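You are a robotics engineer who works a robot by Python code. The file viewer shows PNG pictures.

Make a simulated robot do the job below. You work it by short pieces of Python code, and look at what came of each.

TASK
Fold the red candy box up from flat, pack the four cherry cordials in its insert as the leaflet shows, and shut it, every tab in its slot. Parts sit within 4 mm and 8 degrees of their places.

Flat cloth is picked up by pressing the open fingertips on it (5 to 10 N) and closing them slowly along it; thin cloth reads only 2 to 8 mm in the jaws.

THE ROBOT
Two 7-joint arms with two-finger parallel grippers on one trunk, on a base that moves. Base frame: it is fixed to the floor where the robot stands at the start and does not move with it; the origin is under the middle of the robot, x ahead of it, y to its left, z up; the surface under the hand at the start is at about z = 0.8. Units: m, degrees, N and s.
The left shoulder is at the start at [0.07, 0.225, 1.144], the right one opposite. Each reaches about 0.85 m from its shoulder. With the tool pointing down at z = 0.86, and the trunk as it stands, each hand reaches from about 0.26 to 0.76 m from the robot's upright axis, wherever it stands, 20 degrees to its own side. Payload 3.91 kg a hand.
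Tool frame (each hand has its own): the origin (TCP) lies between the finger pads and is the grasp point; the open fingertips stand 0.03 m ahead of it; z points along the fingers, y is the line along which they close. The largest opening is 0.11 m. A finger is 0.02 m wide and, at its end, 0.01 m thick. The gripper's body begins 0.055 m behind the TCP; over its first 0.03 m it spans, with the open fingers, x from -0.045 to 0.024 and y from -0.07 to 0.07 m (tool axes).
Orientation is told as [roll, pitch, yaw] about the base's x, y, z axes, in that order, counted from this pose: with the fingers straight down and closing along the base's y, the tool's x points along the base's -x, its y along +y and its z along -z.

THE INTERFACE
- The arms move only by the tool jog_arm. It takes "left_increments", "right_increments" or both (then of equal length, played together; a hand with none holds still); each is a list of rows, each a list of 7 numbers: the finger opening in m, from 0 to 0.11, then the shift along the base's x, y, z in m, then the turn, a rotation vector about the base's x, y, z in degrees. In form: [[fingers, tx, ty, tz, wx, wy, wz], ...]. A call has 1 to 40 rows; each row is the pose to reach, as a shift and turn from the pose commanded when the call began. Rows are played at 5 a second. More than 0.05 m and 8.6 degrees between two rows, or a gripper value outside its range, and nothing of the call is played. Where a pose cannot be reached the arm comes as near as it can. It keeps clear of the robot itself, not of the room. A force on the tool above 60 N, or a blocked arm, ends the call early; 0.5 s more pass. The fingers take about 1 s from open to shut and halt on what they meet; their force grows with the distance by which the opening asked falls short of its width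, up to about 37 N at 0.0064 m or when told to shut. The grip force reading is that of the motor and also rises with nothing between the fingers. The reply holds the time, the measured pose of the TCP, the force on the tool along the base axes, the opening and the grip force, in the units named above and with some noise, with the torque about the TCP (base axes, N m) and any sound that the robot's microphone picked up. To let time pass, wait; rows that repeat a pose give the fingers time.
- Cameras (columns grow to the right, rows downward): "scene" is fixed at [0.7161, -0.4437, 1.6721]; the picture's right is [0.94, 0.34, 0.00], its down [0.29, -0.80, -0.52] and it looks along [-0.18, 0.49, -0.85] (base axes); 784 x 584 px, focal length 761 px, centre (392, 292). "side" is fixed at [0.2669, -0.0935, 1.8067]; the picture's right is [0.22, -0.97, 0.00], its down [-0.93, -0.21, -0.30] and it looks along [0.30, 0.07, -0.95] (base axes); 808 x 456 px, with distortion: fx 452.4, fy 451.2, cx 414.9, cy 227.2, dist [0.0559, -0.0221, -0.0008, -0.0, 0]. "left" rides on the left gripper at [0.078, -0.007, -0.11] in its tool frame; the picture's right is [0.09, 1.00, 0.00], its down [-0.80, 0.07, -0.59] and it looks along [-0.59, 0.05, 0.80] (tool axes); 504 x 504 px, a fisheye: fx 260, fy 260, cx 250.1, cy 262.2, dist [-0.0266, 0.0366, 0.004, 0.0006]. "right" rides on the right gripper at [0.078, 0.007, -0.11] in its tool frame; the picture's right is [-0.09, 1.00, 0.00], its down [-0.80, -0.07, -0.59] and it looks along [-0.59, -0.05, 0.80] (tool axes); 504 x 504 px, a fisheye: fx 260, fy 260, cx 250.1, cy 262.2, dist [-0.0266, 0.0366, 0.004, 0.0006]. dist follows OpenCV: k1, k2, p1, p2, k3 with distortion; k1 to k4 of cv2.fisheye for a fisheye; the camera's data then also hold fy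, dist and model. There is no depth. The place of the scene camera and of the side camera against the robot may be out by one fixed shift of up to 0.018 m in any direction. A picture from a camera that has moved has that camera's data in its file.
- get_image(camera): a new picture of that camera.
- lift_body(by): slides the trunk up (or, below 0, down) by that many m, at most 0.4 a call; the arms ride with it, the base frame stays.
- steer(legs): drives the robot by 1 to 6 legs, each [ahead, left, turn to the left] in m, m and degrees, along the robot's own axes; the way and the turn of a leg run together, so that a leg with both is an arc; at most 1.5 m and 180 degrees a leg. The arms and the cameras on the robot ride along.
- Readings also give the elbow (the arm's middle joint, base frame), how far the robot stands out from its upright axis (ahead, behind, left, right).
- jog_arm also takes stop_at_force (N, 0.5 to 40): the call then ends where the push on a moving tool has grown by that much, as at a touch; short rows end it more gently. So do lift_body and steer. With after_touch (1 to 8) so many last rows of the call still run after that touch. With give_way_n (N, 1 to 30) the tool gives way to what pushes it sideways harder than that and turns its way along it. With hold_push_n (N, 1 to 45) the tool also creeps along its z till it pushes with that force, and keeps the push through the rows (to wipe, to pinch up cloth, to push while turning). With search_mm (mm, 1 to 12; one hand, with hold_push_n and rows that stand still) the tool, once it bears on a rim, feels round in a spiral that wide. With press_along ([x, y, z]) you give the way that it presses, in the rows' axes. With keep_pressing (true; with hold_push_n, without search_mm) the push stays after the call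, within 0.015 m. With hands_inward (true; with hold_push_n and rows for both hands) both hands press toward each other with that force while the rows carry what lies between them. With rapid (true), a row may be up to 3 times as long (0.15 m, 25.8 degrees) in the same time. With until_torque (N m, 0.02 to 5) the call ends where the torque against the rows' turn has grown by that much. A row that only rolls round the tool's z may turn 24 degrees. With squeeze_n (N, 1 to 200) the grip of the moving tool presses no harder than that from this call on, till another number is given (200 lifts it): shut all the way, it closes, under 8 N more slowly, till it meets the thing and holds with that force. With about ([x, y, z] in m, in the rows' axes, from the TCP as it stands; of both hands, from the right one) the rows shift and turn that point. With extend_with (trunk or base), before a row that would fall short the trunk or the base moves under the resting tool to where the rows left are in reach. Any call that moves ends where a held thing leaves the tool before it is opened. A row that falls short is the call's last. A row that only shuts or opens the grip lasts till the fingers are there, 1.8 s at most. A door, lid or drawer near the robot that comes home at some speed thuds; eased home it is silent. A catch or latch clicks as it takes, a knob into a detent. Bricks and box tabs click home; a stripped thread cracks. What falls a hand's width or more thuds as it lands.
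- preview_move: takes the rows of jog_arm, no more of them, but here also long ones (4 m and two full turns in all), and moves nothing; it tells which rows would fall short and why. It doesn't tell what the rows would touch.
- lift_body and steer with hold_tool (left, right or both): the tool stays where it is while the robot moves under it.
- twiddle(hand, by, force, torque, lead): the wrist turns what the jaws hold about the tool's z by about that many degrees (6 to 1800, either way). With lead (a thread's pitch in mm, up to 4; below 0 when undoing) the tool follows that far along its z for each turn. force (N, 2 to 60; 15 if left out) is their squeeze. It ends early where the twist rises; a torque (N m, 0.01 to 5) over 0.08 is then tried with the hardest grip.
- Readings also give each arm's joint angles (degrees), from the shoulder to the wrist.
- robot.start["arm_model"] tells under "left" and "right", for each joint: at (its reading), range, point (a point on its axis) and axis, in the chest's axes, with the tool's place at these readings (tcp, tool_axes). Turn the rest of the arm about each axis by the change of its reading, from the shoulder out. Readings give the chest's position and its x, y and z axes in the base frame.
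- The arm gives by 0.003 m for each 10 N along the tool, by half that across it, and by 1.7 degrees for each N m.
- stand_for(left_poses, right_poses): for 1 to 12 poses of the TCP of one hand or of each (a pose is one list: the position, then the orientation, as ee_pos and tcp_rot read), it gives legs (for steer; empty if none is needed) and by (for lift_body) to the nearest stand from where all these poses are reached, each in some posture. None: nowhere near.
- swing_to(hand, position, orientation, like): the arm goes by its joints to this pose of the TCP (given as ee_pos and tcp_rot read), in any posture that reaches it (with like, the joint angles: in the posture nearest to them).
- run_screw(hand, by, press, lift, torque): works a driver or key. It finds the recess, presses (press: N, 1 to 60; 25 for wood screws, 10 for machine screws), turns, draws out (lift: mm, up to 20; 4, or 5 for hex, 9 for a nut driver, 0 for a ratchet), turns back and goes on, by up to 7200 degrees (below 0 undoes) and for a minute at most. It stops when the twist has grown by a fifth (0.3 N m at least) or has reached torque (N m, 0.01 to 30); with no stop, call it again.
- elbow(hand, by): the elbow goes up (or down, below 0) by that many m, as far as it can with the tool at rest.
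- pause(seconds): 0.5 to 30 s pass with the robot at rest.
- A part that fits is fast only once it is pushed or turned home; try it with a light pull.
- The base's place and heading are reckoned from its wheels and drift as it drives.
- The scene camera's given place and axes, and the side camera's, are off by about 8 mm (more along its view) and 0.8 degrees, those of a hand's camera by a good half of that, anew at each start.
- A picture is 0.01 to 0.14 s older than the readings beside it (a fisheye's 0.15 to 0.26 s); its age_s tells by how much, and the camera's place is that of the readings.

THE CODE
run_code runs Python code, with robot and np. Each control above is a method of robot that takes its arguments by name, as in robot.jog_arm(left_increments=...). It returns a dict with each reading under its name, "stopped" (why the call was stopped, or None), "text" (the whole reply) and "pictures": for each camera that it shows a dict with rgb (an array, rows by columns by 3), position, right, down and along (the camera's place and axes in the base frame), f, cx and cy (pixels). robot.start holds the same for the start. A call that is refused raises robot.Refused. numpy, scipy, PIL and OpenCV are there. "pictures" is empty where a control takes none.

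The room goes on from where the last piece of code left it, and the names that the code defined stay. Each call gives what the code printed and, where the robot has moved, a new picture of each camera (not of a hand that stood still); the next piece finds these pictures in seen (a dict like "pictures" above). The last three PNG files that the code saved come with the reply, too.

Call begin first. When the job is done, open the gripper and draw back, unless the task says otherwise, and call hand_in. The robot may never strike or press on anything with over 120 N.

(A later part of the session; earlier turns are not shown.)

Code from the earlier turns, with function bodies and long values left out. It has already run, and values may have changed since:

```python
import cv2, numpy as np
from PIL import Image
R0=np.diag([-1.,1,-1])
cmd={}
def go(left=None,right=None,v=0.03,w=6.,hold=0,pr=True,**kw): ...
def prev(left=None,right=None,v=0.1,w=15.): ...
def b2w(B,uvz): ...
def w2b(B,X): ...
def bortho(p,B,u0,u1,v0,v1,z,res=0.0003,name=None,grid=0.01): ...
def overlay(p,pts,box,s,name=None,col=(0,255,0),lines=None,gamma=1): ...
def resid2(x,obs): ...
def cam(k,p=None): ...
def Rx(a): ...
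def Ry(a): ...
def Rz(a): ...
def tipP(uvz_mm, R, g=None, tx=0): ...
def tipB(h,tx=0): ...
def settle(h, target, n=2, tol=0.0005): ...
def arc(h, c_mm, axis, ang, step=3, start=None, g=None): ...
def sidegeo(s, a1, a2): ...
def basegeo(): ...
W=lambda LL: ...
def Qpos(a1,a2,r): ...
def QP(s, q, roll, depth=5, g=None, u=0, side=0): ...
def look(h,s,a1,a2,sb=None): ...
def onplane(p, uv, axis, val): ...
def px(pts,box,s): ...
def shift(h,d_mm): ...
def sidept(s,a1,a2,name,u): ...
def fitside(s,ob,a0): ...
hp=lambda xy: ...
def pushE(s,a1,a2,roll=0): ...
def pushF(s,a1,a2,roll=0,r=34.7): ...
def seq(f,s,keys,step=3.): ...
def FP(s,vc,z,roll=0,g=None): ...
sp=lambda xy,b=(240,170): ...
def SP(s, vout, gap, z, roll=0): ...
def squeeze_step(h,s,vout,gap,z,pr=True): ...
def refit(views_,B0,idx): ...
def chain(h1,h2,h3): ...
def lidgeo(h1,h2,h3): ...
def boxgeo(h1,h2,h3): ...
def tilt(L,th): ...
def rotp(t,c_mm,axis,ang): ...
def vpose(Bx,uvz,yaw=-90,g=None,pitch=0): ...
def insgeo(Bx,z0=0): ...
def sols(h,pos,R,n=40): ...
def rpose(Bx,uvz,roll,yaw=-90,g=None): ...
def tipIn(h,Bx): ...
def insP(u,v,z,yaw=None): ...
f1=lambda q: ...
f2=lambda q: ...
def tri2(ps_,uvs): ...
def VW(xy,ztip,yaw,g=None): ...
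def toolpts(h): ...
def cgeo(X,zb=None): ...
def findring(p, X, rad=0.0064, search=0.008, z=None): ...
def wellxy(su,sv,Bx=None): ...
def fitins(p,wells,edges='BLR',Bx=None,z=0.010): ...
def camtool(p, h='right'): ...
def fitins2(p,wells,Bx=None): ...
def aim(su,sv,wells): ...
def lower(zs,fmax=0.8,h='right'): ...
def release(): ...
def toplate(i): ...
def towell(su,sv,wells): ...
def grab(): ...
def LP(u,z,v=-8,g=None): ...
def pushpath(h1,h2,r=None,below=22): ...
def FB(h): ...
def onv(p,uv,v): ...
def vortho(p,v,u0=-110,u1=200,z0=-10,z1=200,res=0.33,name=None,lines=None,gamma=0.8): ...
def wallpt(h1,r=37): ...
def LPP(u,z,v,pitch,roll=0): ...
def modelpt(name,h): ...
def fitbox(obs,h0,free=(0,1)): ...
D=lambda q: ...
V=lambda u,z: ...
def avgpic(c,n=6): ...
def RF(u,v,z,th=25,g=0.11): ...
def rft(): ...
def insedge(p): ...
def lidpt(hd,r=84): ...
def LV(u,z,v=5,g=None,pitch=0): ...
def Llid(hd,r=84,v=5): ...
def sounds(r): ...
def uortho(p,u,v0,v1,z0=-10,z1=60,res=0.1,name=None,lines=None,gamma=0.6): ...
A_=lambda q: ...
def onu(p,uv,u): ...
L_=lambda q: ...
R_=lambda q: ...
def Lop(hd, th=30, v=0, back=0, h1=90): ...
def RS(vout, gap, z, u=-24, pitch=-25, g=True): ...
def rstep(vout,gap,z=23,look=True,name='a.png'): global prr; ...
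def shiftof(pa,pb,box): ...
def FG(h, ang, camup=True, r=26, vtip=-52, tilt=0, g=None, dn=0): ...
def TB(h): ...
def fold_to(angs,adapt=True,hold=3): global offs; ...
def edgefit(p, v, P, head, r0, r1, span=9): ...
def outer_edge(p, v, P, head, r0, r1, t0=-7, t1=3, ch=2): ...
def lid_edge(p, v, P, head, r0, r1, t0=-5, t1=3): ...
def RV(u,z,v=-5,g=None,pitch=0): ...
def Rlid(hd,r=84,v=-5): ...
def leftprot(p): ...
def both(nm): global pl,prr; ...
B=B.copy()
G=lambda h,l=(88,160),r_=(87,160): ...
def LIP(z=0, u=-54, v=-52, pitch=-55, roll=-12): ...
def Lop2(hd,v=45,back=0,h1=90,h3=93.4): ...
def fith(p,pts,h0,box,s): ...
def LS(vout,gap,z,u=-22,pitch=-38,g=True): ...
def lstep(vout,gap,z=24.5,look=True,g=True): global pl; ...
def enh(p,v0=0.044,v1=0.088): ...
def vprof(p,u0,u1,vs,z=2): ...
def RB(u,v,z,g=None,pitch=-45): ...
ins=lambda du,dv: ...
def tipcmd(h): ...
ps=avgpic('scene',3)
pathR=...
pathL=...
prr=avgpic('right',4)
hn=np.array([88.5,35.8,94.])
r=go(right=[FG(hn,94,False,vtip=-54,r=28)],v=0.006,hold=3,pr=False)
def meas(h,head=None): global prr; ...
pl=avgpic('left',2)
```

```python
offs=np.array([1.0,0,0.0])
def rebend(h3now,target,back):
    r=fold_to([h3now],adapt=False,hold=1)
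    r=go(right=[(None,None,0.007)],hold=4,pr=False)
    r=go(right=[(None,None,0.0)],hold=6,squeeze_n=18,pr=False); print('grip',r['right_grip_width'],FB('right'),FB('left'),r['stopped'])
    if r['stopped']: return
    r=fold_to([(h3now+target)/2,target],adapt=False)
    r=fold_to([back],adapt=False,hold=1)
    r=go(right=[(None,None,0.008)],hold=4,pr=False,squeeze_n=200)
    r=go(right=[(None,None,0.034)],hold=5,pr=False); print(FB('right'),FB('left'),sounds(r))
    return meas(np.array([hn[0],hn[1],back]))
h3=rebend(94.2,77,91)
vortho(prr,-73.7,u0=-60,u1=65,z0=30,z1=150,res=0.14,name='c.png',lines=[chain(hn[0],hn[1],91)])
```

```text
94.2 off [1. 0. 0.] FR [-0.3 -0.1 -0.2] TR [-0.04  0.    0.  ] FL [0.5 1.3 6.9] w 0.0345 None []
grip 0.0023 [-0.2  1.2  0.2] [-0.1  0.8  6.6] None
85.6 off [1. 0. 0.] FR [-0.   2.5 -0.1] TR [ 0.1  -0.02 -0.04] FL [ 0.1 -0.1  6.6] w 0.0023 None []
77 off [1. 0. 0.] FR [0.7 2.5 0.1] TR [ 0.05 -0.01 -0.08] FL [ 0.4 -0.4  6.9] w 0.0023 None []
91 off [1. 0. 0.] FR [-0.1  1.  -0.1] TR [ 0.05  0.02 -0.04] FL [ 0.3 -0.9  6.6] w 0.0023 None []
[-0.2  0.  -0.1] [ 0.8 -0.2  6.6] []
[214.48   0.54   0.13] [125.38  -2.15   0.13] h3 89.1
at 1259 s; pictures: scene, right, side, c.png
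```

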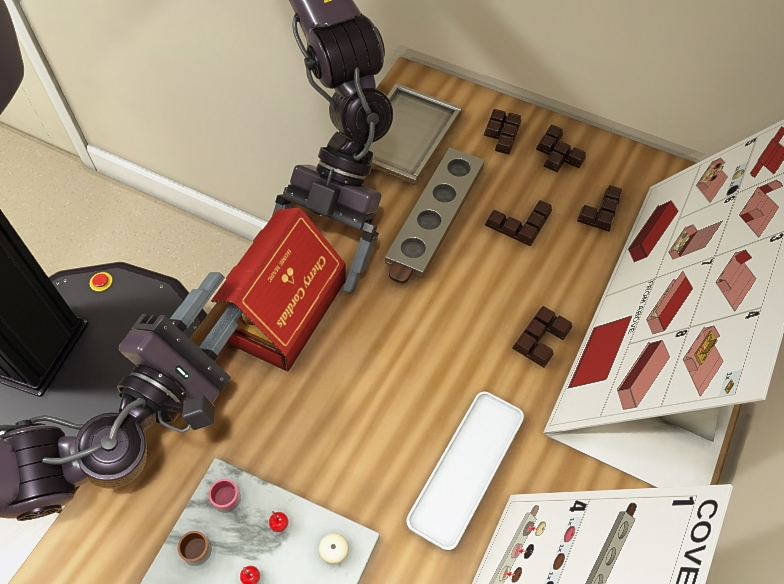

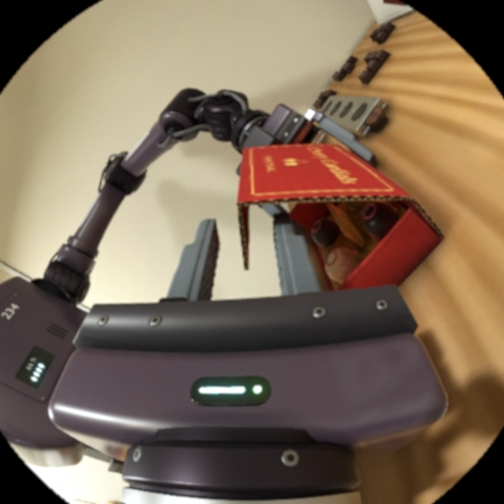

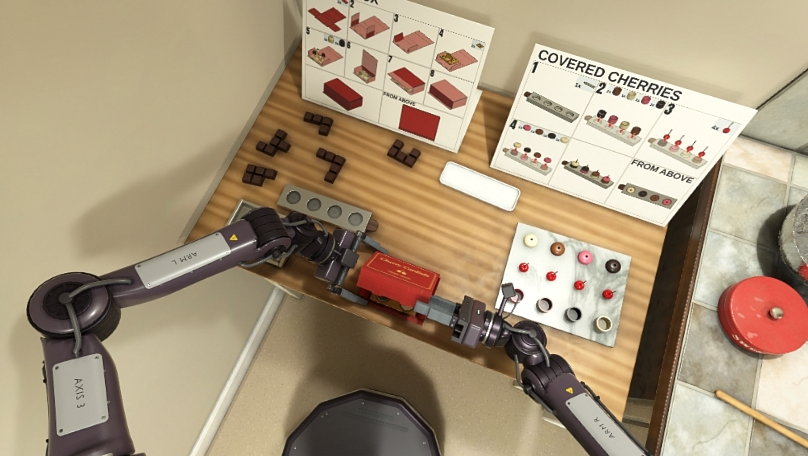

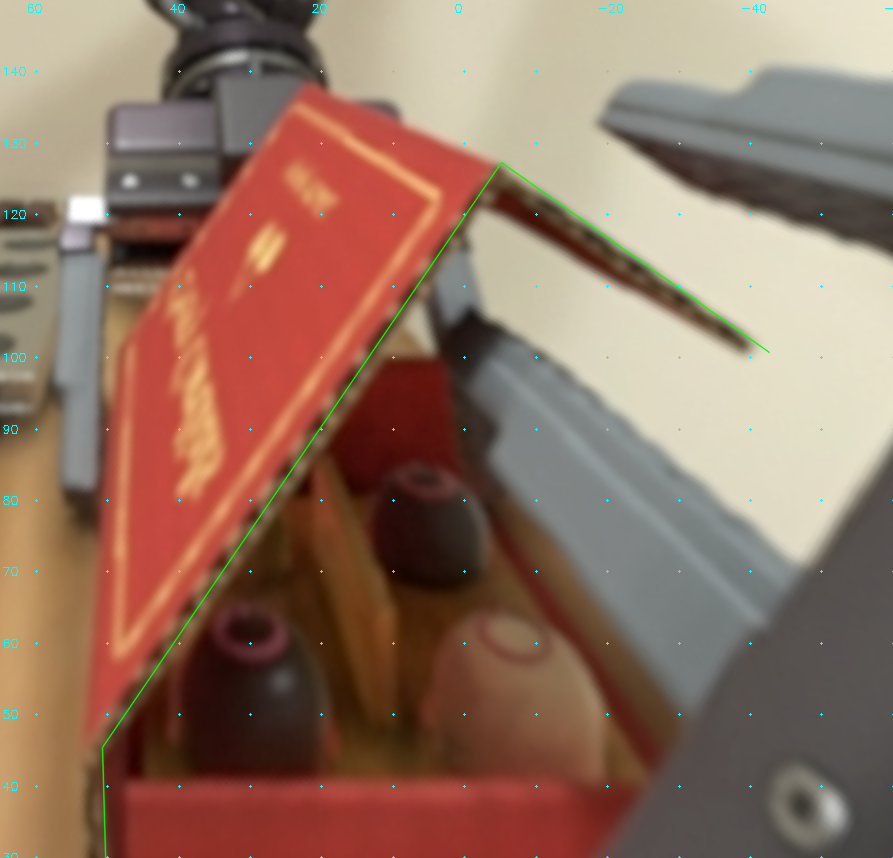

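```python
offs=np.array([1.0,0,-1.0])
prev(right=[FG(hn,125,False,vtip=-54,r=28)])
h3=rebend(89.6,125,91)
vortho(prr,-73.7,u0=-60,u1=65,z0=30,z1=150,res=0.14,name='c.png',lines=[chain(hn[0],hn[1],91)])
```

```text
every row is in reach
89.6 off [ 1.  0. -1.] FR [ 0.5  0.4 -0.1] TR [ 0.01 -0.02 -0.02] FL [ 1.1 -0.5  6.3] w 0.0341 None []
grip 0.002 [-0.8 -0.1  1.3] [ 0.6 -0.2  6.4] None
107.3 off [ 1.  0. -1.] FR [-0.4  0.3  0.5] TR [ 0.04 -0.   -0.02] FL [ 0.9 -0.3  6.6] w 0.002 None []
125 off [ 1.  0. -1.] FR [0.2 1.  0.1] TR [-0.03  0.06 -0.02] FL [ 0.4 -0.6  6.8] w 0.002 None []
91 off [ 1.  0. -1.] FR [-0.2 -0.   0.7] TR [ 0.05  0.03 -0.06] FL [ 0.6 -0.   6. ] w 0.002 None []
[-0. -0.  0.] [ 0.4 -0.5  6.7] []
[215.02   0.83   0.09] [125.59  -5.12   0.21] h3 89.4
at 1276 s; pictures: scene, side, c.png
```

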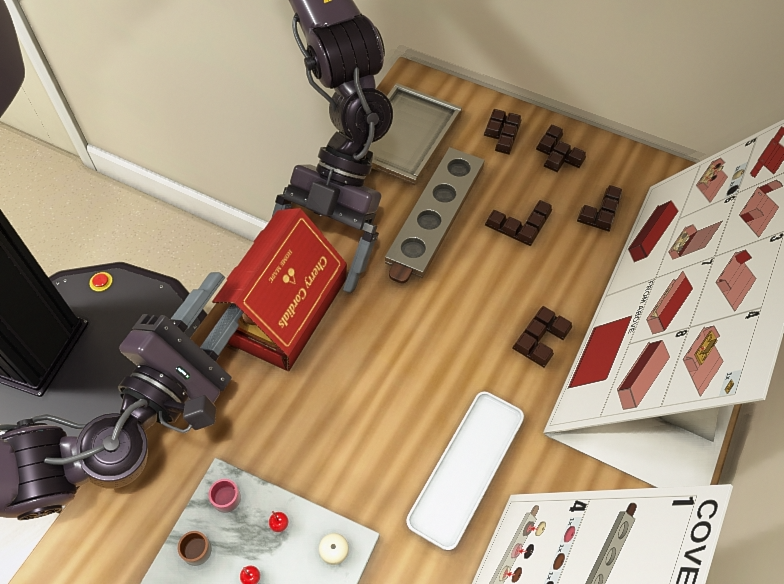

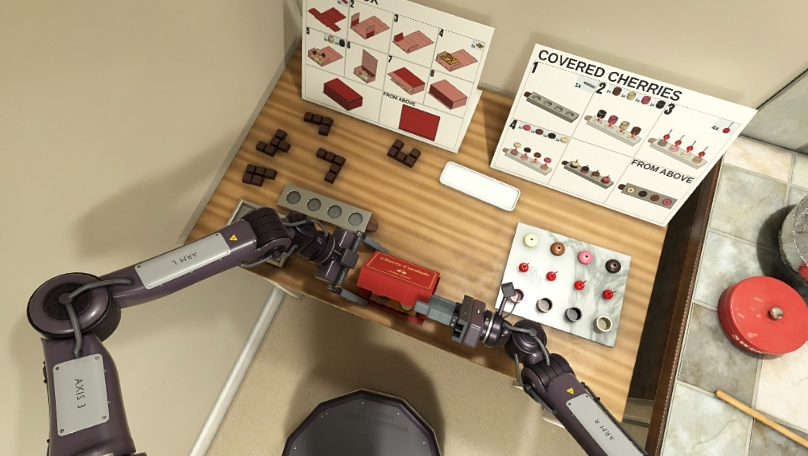

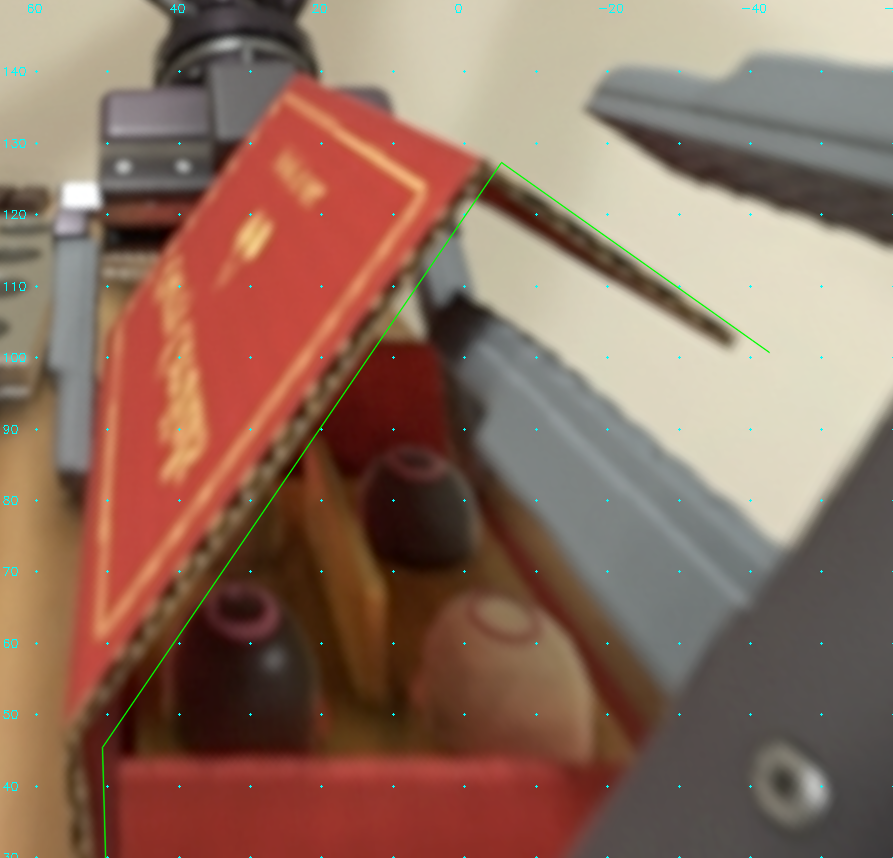

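```python
hn=np.array([87,38.2,90.]); offs=np.array([0.5,0,-0.3])
print(np.round(chain(*hn),1))
h3=rebend(89.5,126,91)
vortho(prr,-73.7,u0=-60,u1=65,z0=30,z1=150,res=0.14,name='c.png',lines=[chain(hn[0],hn[1],91)])
```

```text
[[ 49.5   1. ]
 [ 51.8  45.4]
 [ -5.2 126.3]
 [-40.4 101.5]
 [-42.8  99.8]]
89.5 off [ 0.5  0.  -0.3] FR [-0.2  0.3  0.3] TR [-0.    0.02  0.04] FL [ 1.5 -0.1  6.4] w 0.0345 None []
grip 0.0022 [ 0.2 -0.1 -0.1] [ 0.3 -0.3  6.6] None
107.75 off [ 0.5  0.  -0.3] FR [-0.2 -0.2  0.2] TR [-0.07  0.03 -0.05] FL [-0.1 -0.2  7.2] w 0.0022 None []
126 off [ 0.5  0.  -0.3] FR [-0.3 -0.9  0.1] TR [-0.13  0.05  0.  ] FL [-0.  -0.   6.8] w 0.0022 None []
91 off [ 0.5  0.  -0.3] FR [-0.6 -0.2 -0.4] TR [-0.01  0.04  0.04] FL [-0.5  0.5  6.7] w 0.0022 None []
[-0.1 -0.1  0.3] [0.3 0.  6.8] []
[215.3    0.12   0.12] [125.76  -2.25   0.13] h3 89.5
at 1292 s; pictures: scene, side, c.png
```

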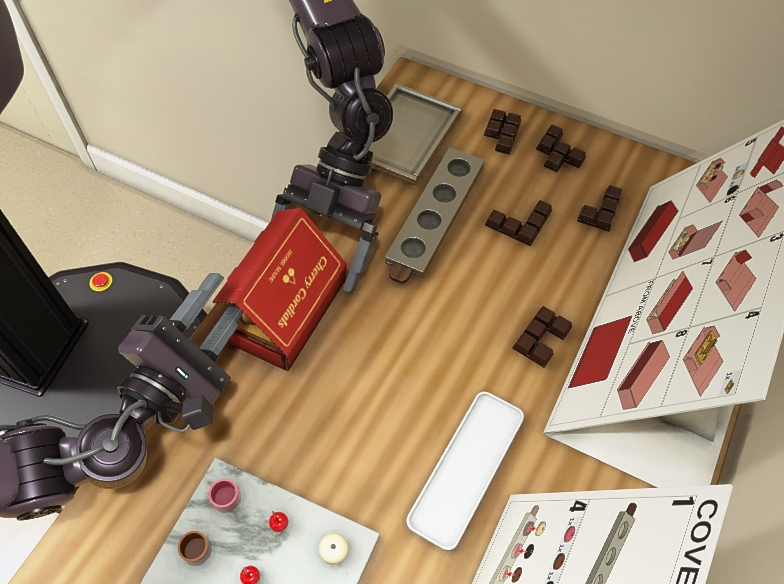

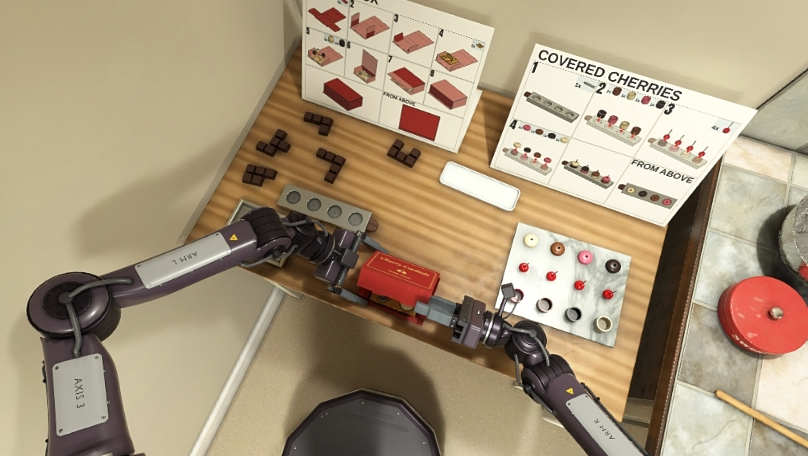

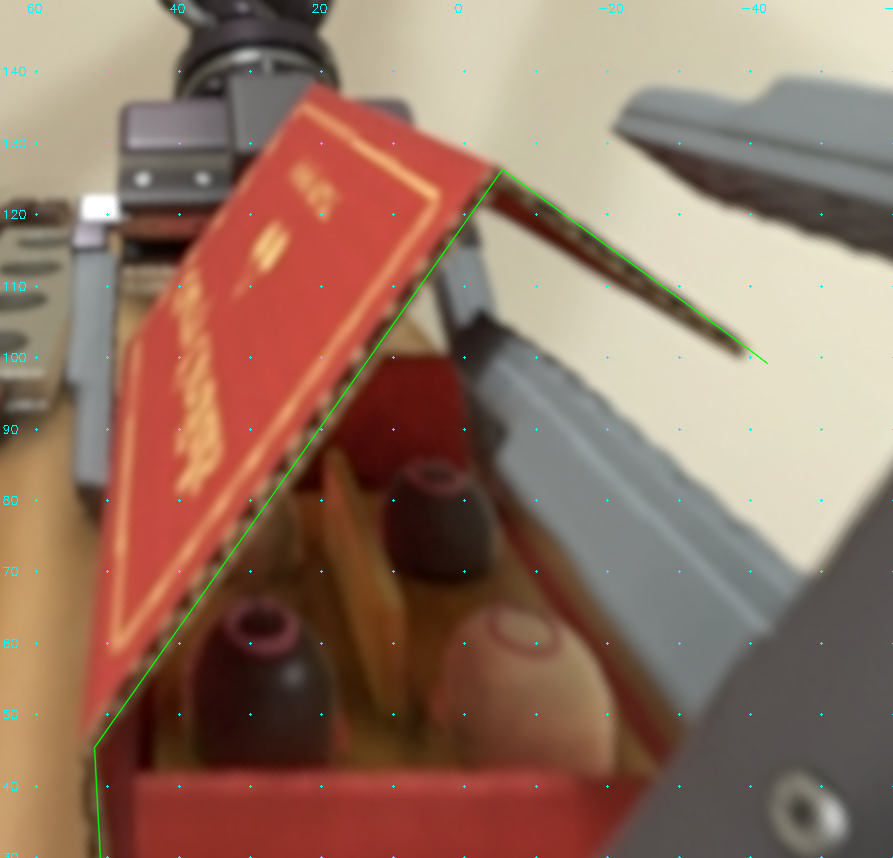

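```python
hn=np.array([86,39.5,89.5])
r=go(right=[FG(hn,91,False,vtip=-100,r=28)],v=0.01,pr=False); print(FB('right'))
r=go(left=[shift('left',(0,0,-0.8))],v=0.0004,hold=2,pr=False); print(FB('left'))
pr0=avgpic('right',2)
r=go(left=[(None,None,0.1068),(cmd['left'][0]+Rz(B[2])@np.array([-4.2,0,0])/1000,None,0.1012)],v=0.002,hold=8,pr=False)
print(r['left_grip_width'],r['left_grasp_force'],FB('left'),r['stopped'],sounds(r))
prr=avgpic('right',3); pl=avgpic('left',3); ps=avgpic('scene',2)
vortho(prr,-73.7,u0=-70,u1=65,z0=-5,z1=135,res=0.16,name='c.png',lines=[chain(90,39.5,89.5)])
overlay(pl,None,(110,170,390,320),3.2,'a.png',gamma=0.7)
overlay(ps,None,(200,190,370,390),4.5,'b.png',lines=G((90,39.5,89.5),(88.5,160)))
```

```text
[ 0.4 -0.6 -0.7]
[-0.8  1.3  8.5]
0.1019 2.8 [2.2 0.7 9. ] None []
at 1300 s; pictures: scene, right, left, side, c.png, a.png, b.png
```

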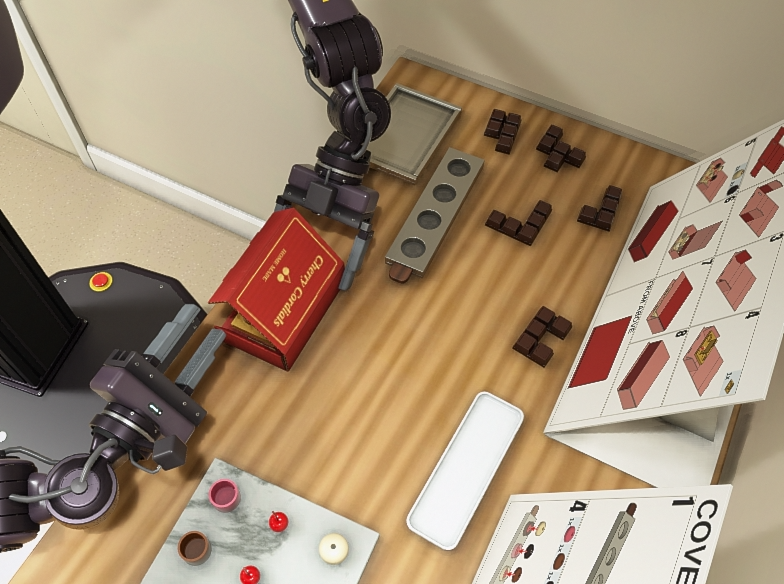

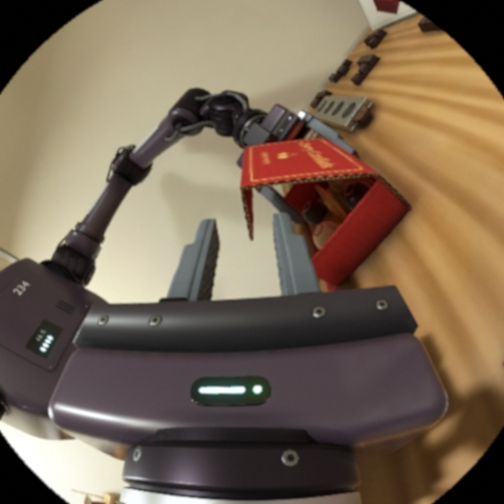

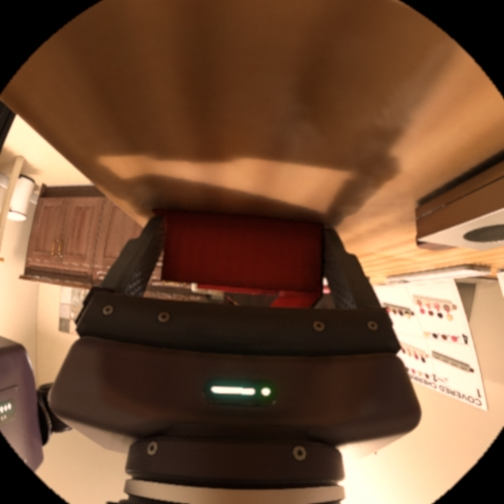

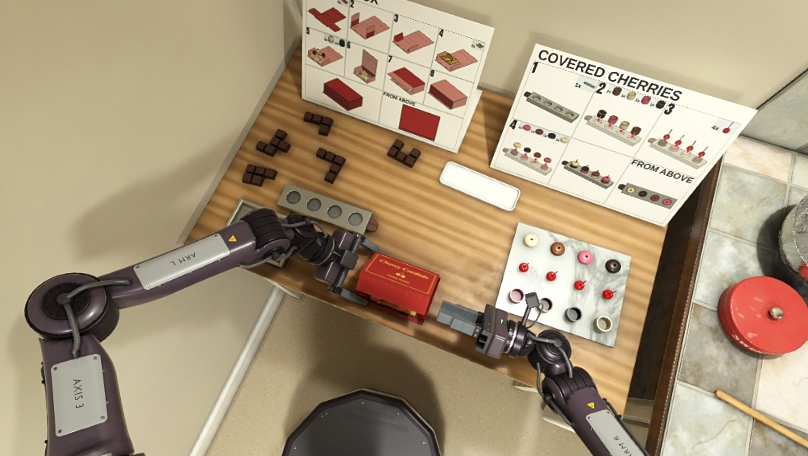

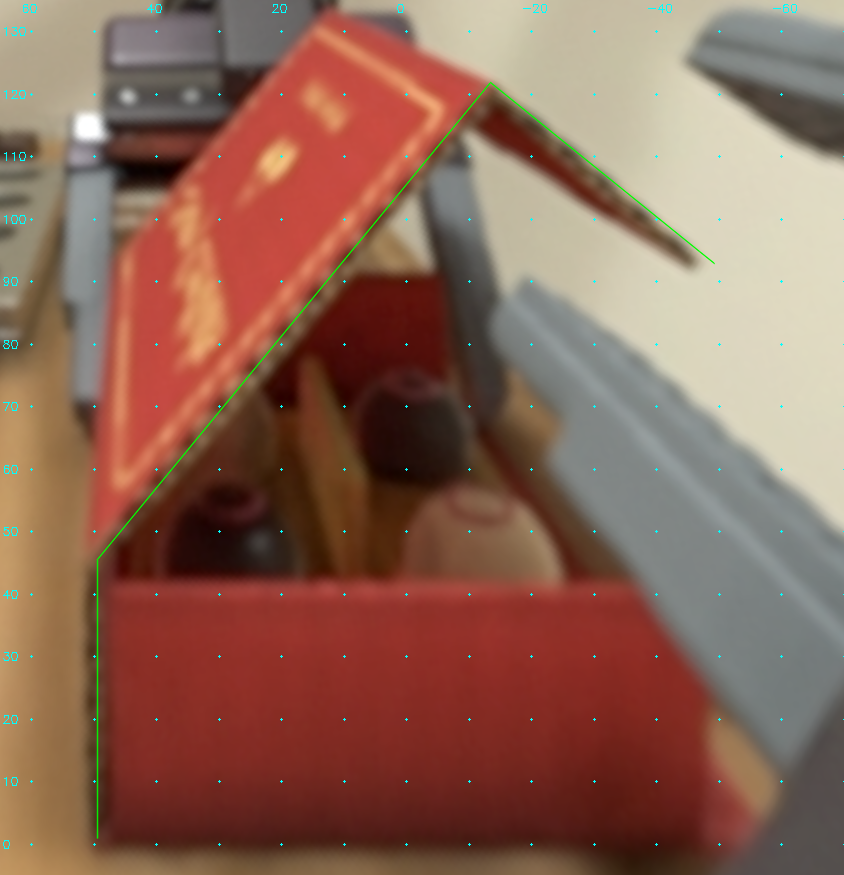

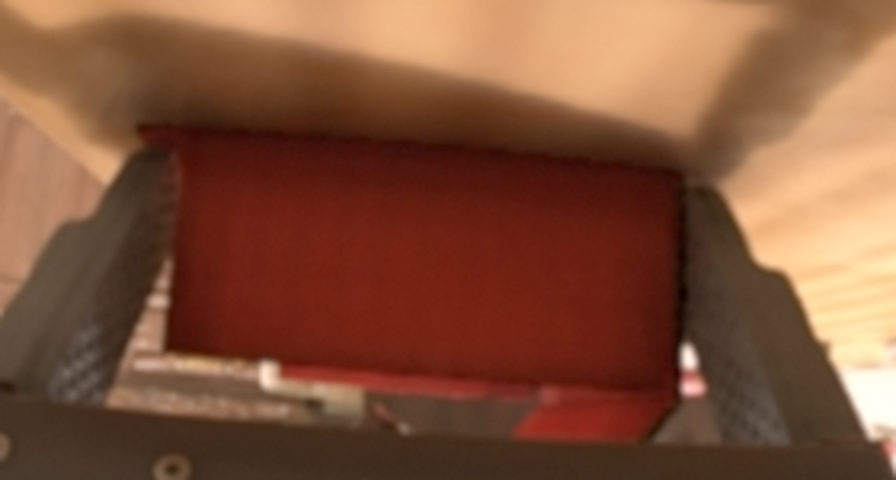

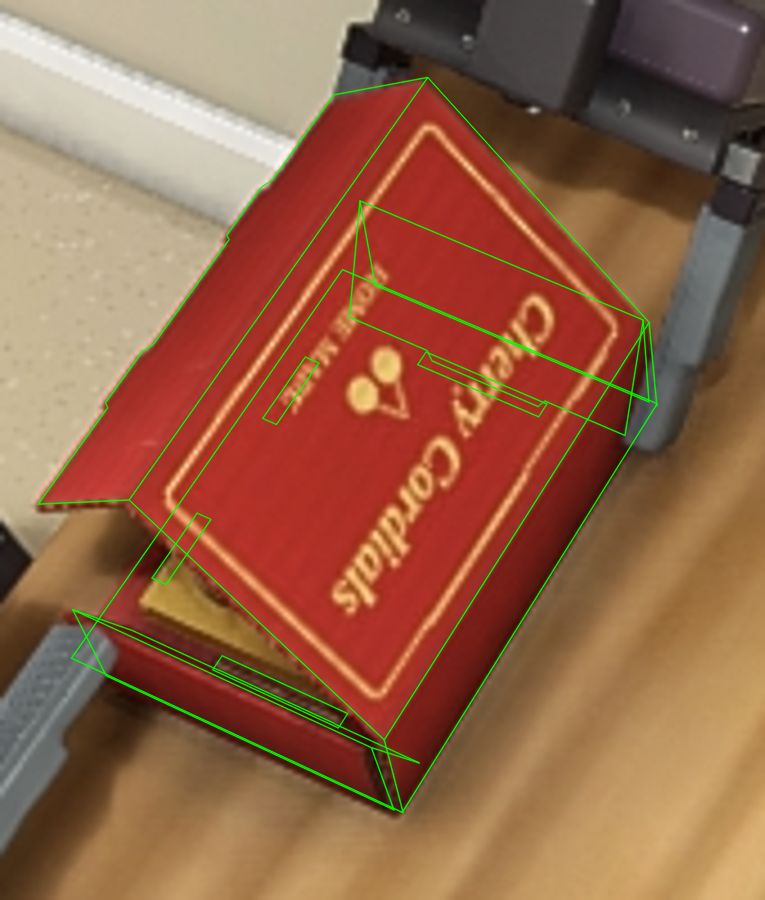

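```python
hn=np.array([90,39.5,89.5])
p2=[FG(hn,55,False,vtip=-108,r=28,g=0.0),QP(-1,[125,145],-60,0,u=-5),RV(18,150,-105),RV(22,122,-5)]
prev(right=p2+[Rlid(h) for h in (127,140,155,170,181)])
r=go(right=p2,v=0.015,w=7,hold=2,pr=False); print(tipB('right'),FB('right'),FB('left'))
r=go(right=[Rlid(126)],v=0.004,pr=False)
for hd in (133,141,149,156):
    r=go(right=[Rlid(hd-4),Rlid(hd)],v=0.004,hold=2,pr=False)
    print(hd,tipB('right'),FB('right'),FB('left'),r['stopped'],sounds(r))
    if r['stopped'] or np.linalg.norm(FB('right'))>3: break
ps=cam('scene'); pl=avgpic('left',2)
overlay(ps,None,(200,190,380,390),4,'a.png',lines=G((90,66,89.5),(88.5,160)))
overlay(pl,None,(110,170,390,320),3.2,'b.png',gamma=0.7)
```

```text
every row is in reach
[ 23.5  -3.7 123.7] [-0.   0.2 -0.1] [ 1.7 -1.4  8.6]
133 [  2.1  -3.6 107.3] [ 0.1 -0.2 -0.3] [ 1.  -0.7  8.7] None []
141 [-6.1 -4.6 99.1] [ 0.4 -0.4  0.3] [ 1.4 -0.3  8.9] None []
149 [-13.8  -5.   89.7] [0.1 0.4 0.5] [ 1.2 -1.2  8.2] None []
156 [-17.1  -4.7  79.7] [0.1 0.1 0.6] [ 0.5 -0.8  9. ] None []
at 1315 s; pictures: scene, right, side, a.png, b.png
```

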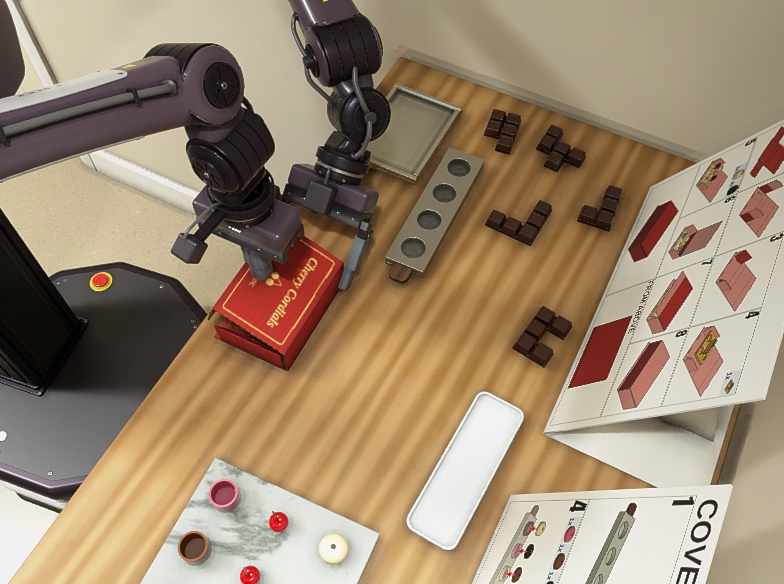

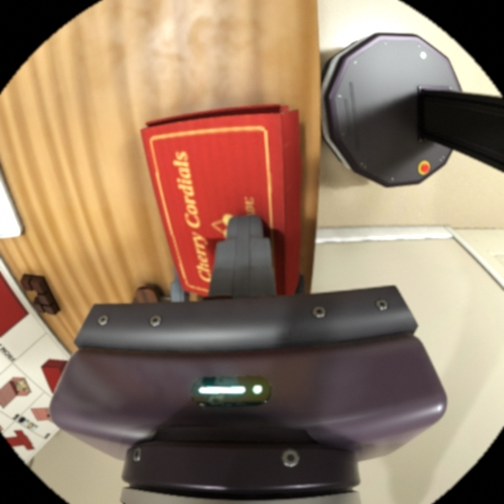

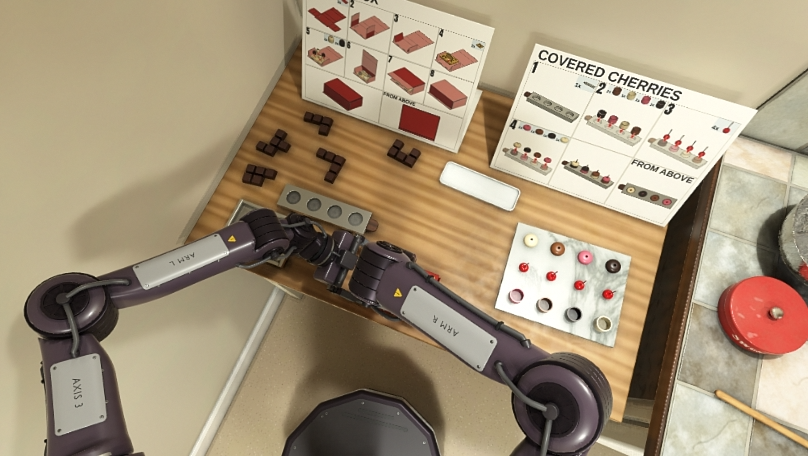

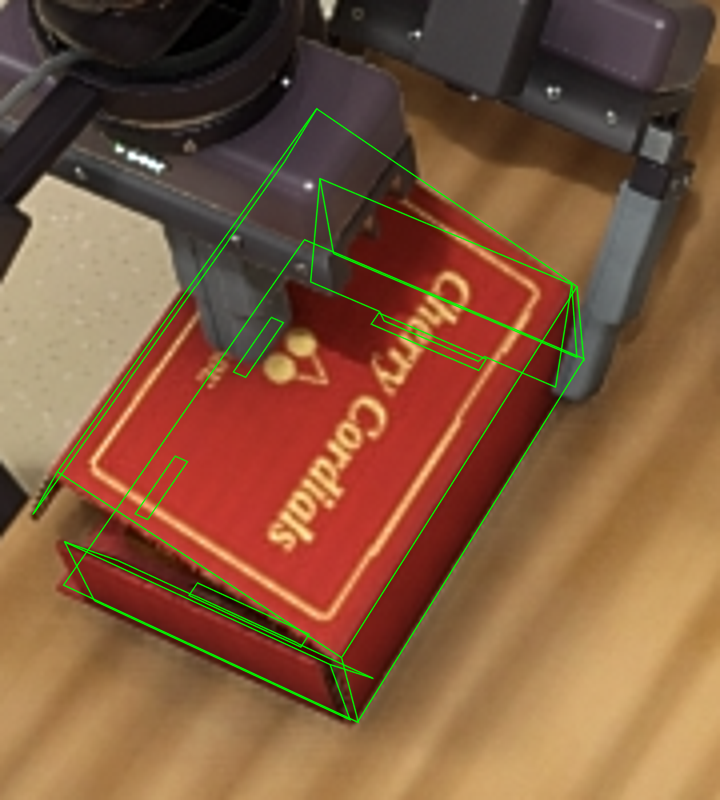

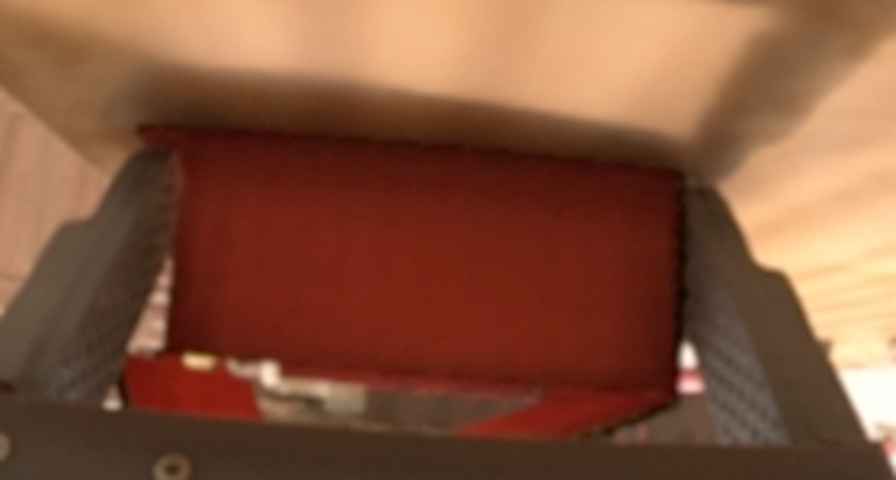

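```python
r=go(left=[shift('left',(0,0,5.3))],v=0.001,hold=2,pr=False); print(FB('left'),FB('right'),tipB('left'),sounds(r))
r=go(left=[(None,None,0.11)],hold=5,pr=False); print(FB('left'),r['left_grip_width'],sounds(r))
r=go(left=[shift('left',(0,34,31))],v=0.004,hold=2,pr=False); print(FB('left'),FB('right'),sounds(r))
def GD(u,z=16,v=56,pitch=-22,roll=-32,g=0.0):
    R=Rz(B[2])@Ry(pitch)@Rx(roll)@Rz(-90)@R0
    return (b2w(B,np.array([u,v,z])/1000.)[0]-R@np.array([0,0,0.03]),R,g)
path=[QP(1,[97,44],-40,0,g=0.05,u=-32),QP(1,[92,40],-35,0,g=0.0,u=-84),QP(1,[58,16],-35,0,u=-80)]
prev(left=path+[GD(-75),GD(-58)])
r=go(left=path,v=0.01,hold=3,pr=False); print(r['stopped'],np.round(r['left_elbow'],2))
pl=avgpic('left',4); ps=cam('scene')
print(np.round(w2b(B,pl['position'])*1000,1))
overlay(pl,None,(230,150,440,320),4.3,'b.png',lines=G((90,66,89.5),(88.5,160))+insgeo(B,0.002)[:1],gamma=0.6)
vortho(pl,73.7,u0=-70,u1=60,z0=-5,z1=65,res=0.14,name='a.png',gamma=0.55)
```

```text
[ 0.3 -0.1  0.2] [ 0.3 -0.4  0.8] [-0.5 60.1 11.5] []
[-0.2 -0.  -0.2] 0.1099 []
[-0.3 -0.2  0. ] [-0.1 -0.7  0.8] []
every row is in reach
None [0.21 0.43 1.16]
[[-82.8 213.3  85.8]]
at 1328 s; pictures: scene, left, side, b.png, a.png
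```

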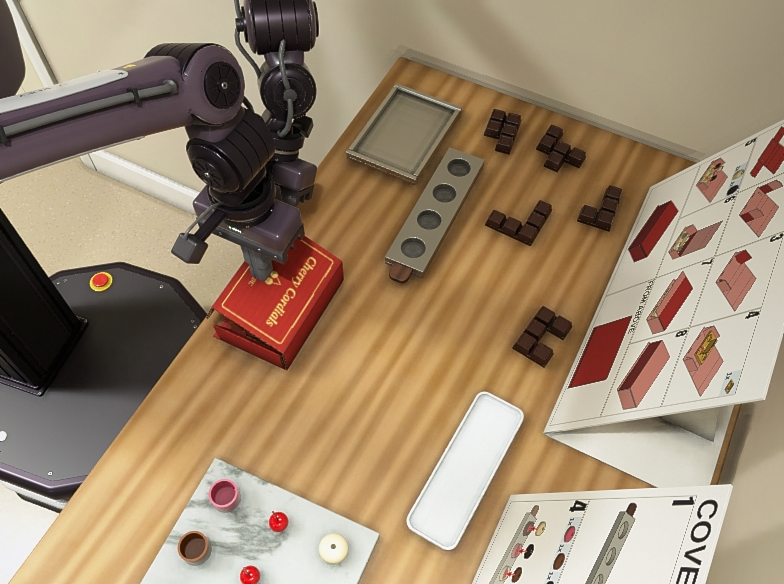

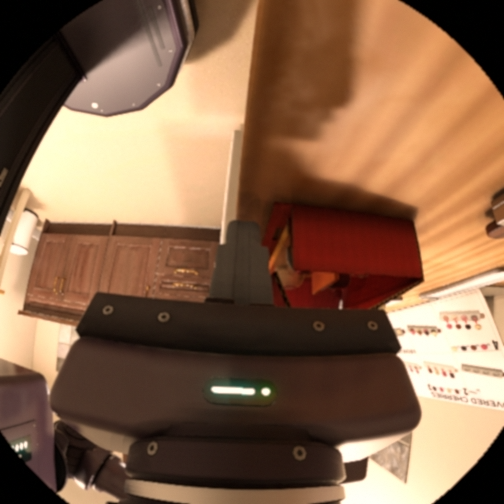

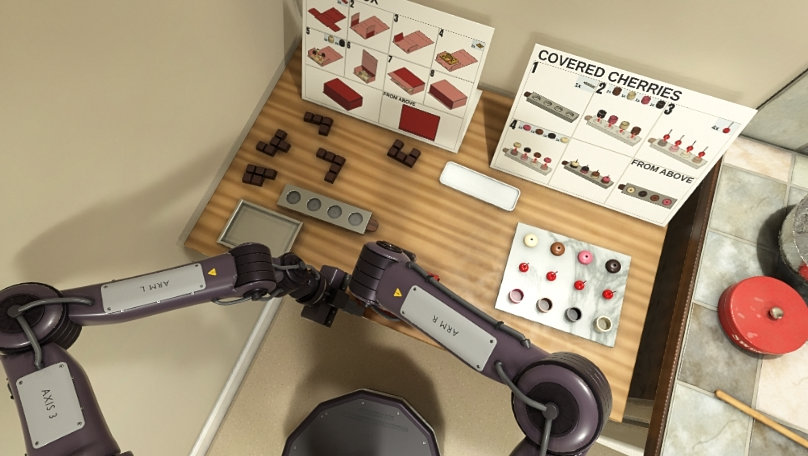

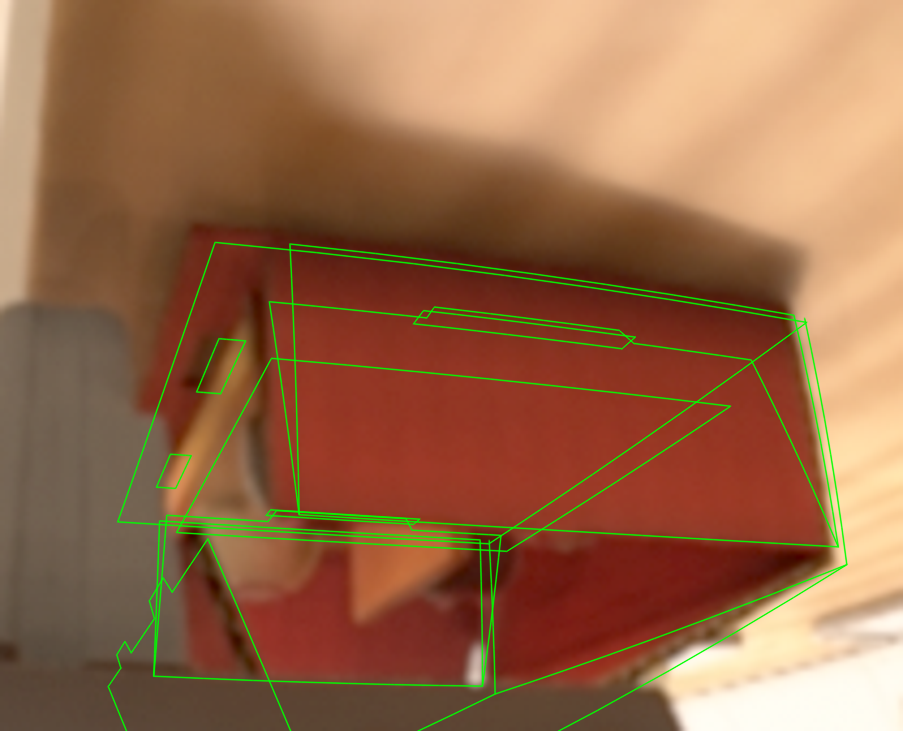

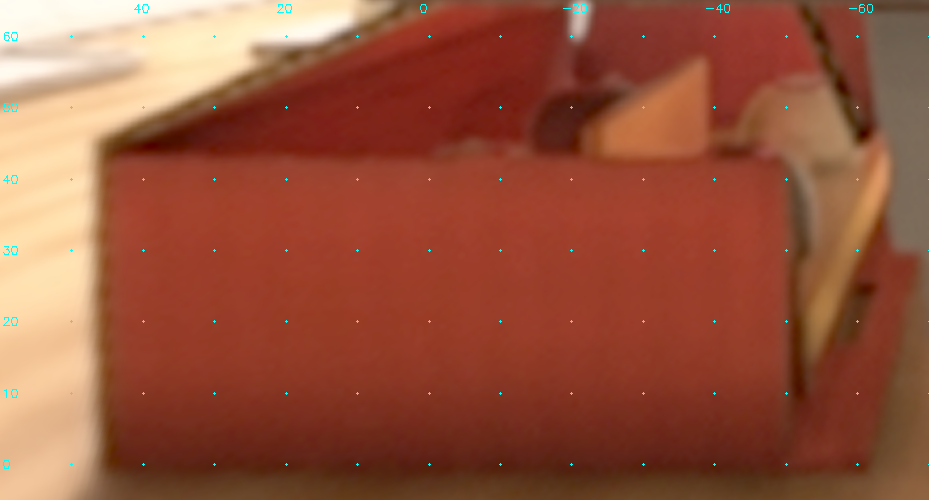

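```python
B[:2]+= (Rz(B[2])@np.array([-2.8,0.3,0]))[:2]/1000; B[2]+=0.5
pl=avgpic('left',6); ps=avgpic('scene',3)
im=bortho(pl,B,-0.068,-0.030,-0.06,0.085,0.002,res=0.00013,grid=0.005); Image.fromarray((255*(im/255.)**0.5).astype(np.uint8)).save('a.png')
overlay(pl,None,(250,195,330,290),8,'b.png',lines=G((90,66,89.5),(88.5,160))[4:9]+insgeo(B,0.002)[:1]+insgeo(B,-0.006)[:1],gamma=0.55)
overlay(ps,None,(200,190,380,390),4,'c.png',lines=G((90,66,89.5),(88.5,160)))
```

```text
at 1332 s; pictures: scene, side, a.png, b.png, c.png
```

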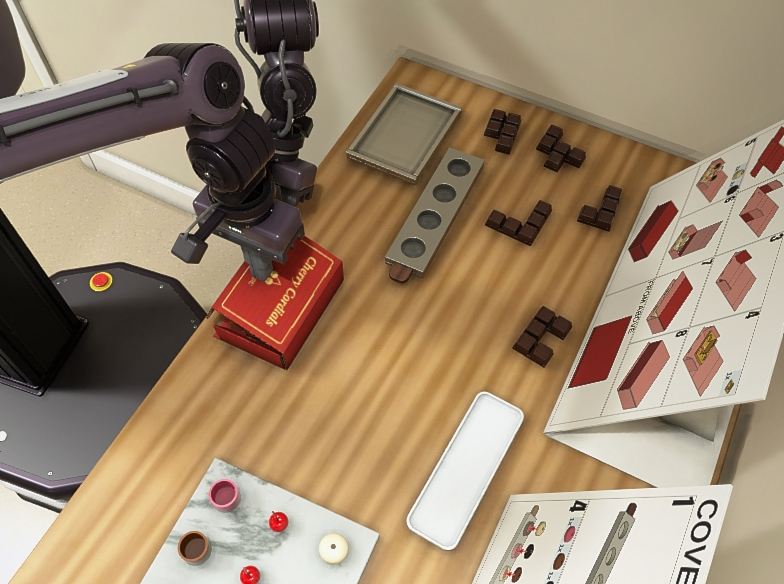

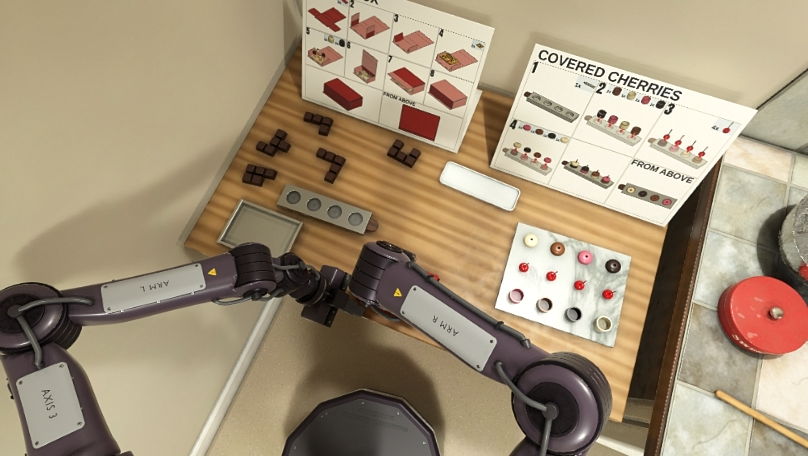

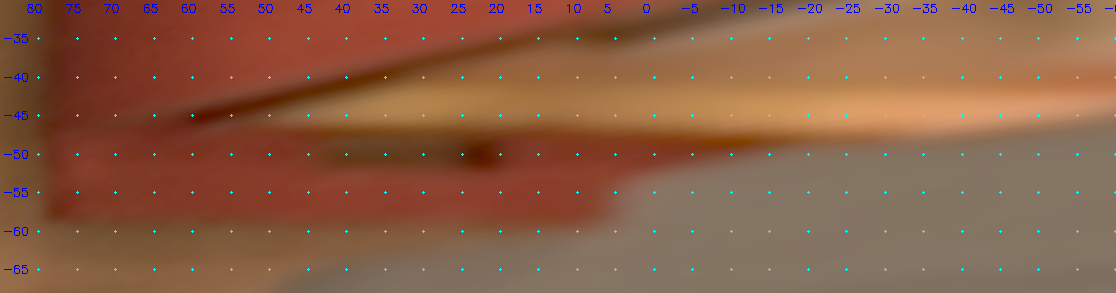

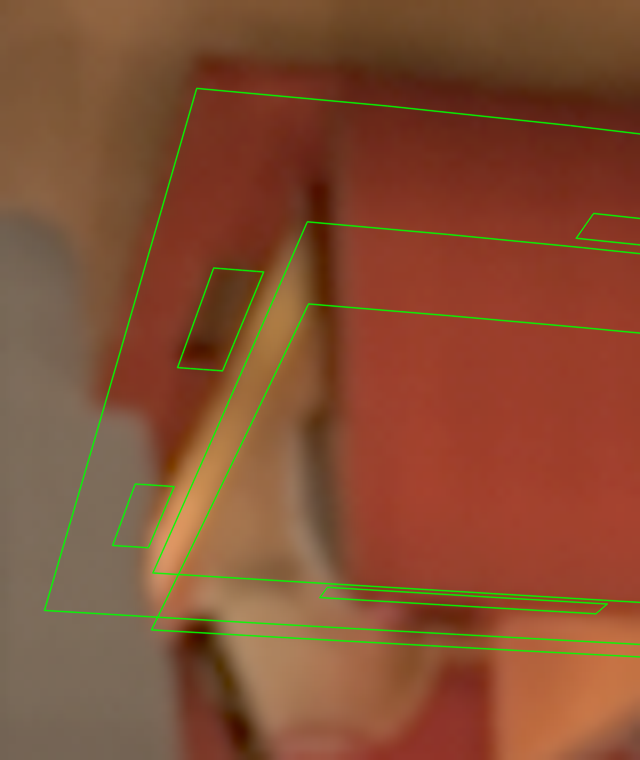

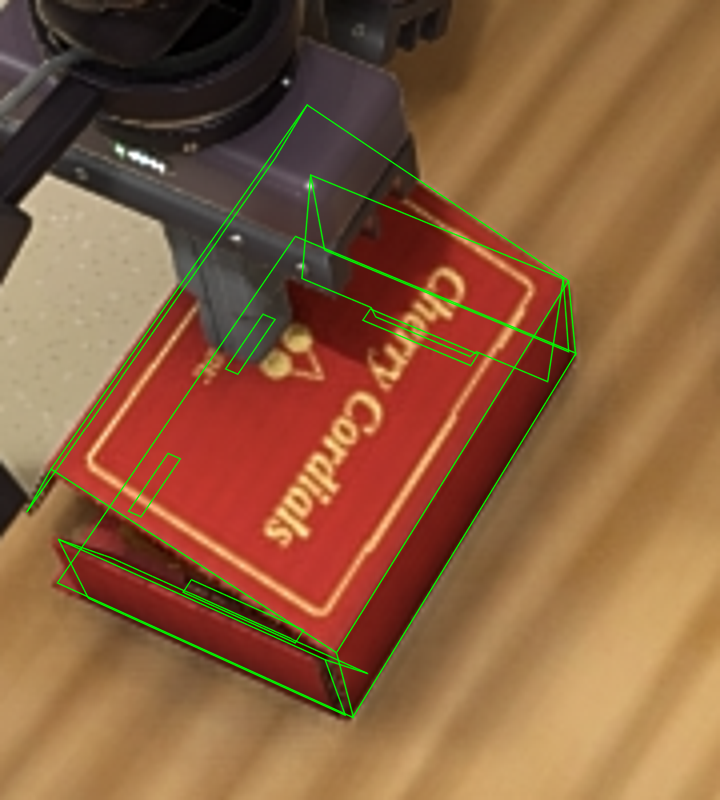

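```python
tc=tipcmd('right'); cu,cz=tc[0]-8.5,tc[2]+0.8
rr=np.sqrt((cu-49.5)**2+(cz-45.5)**2-1); hd0=np.degrees(np.arctan2(cz-45.5,cu-49.5))+np.degrees(1/rr); print(tc,rr,hd0)
for hd in (160,165,169,172,175):
    r=go(right=[Rlid(hd,r=rr,v=tc[1])],v=0.002,hold=3,pr=False)
    print(hd,tipB('right'),FB('right'),r['stopped'],sounds(r))
    if r['stopped'] or np.linalg.norm(FB('right'))>3: break
pl=avgpic('left',5); ps=cam('scene'); plA=pl
vortho(pl,73.7,u0=-70,u1=60,z0=-5,z1=65,res=0.14,name='a.png',gamma=0.55)
vortho(pl,73.7,u0=-68,u1=-36,z0=-3,z1=28,res=0.04,name='b.png',gamma=0.5)
overlay(ps,None,(200,190,380,390),4,'c.png',lines=G((90,85,89.5),(88.5,160)))
```

```text
[-15.6  -5.2  79.8] 81.53508447288198 155.20613742813867
160 [-18.3  -3.9  73. ] [ 0.7 -0.2  0.9] None []
165 [-20.5  -5.1  67.9] [ 0.4 -0.1  0.6] None []
169 [-21.   -3.6  61.1] [-0.3 -0.5  0.8] None []
172 [-22.8  -4.1  57.6] [0.4 0.2 0.9] None []
175 [-22.5  -4.1  52.5] [0.8 0.  0.6] None []
at 1341 s; pictures: scene, right, side, a.png, b.png, c.png
```

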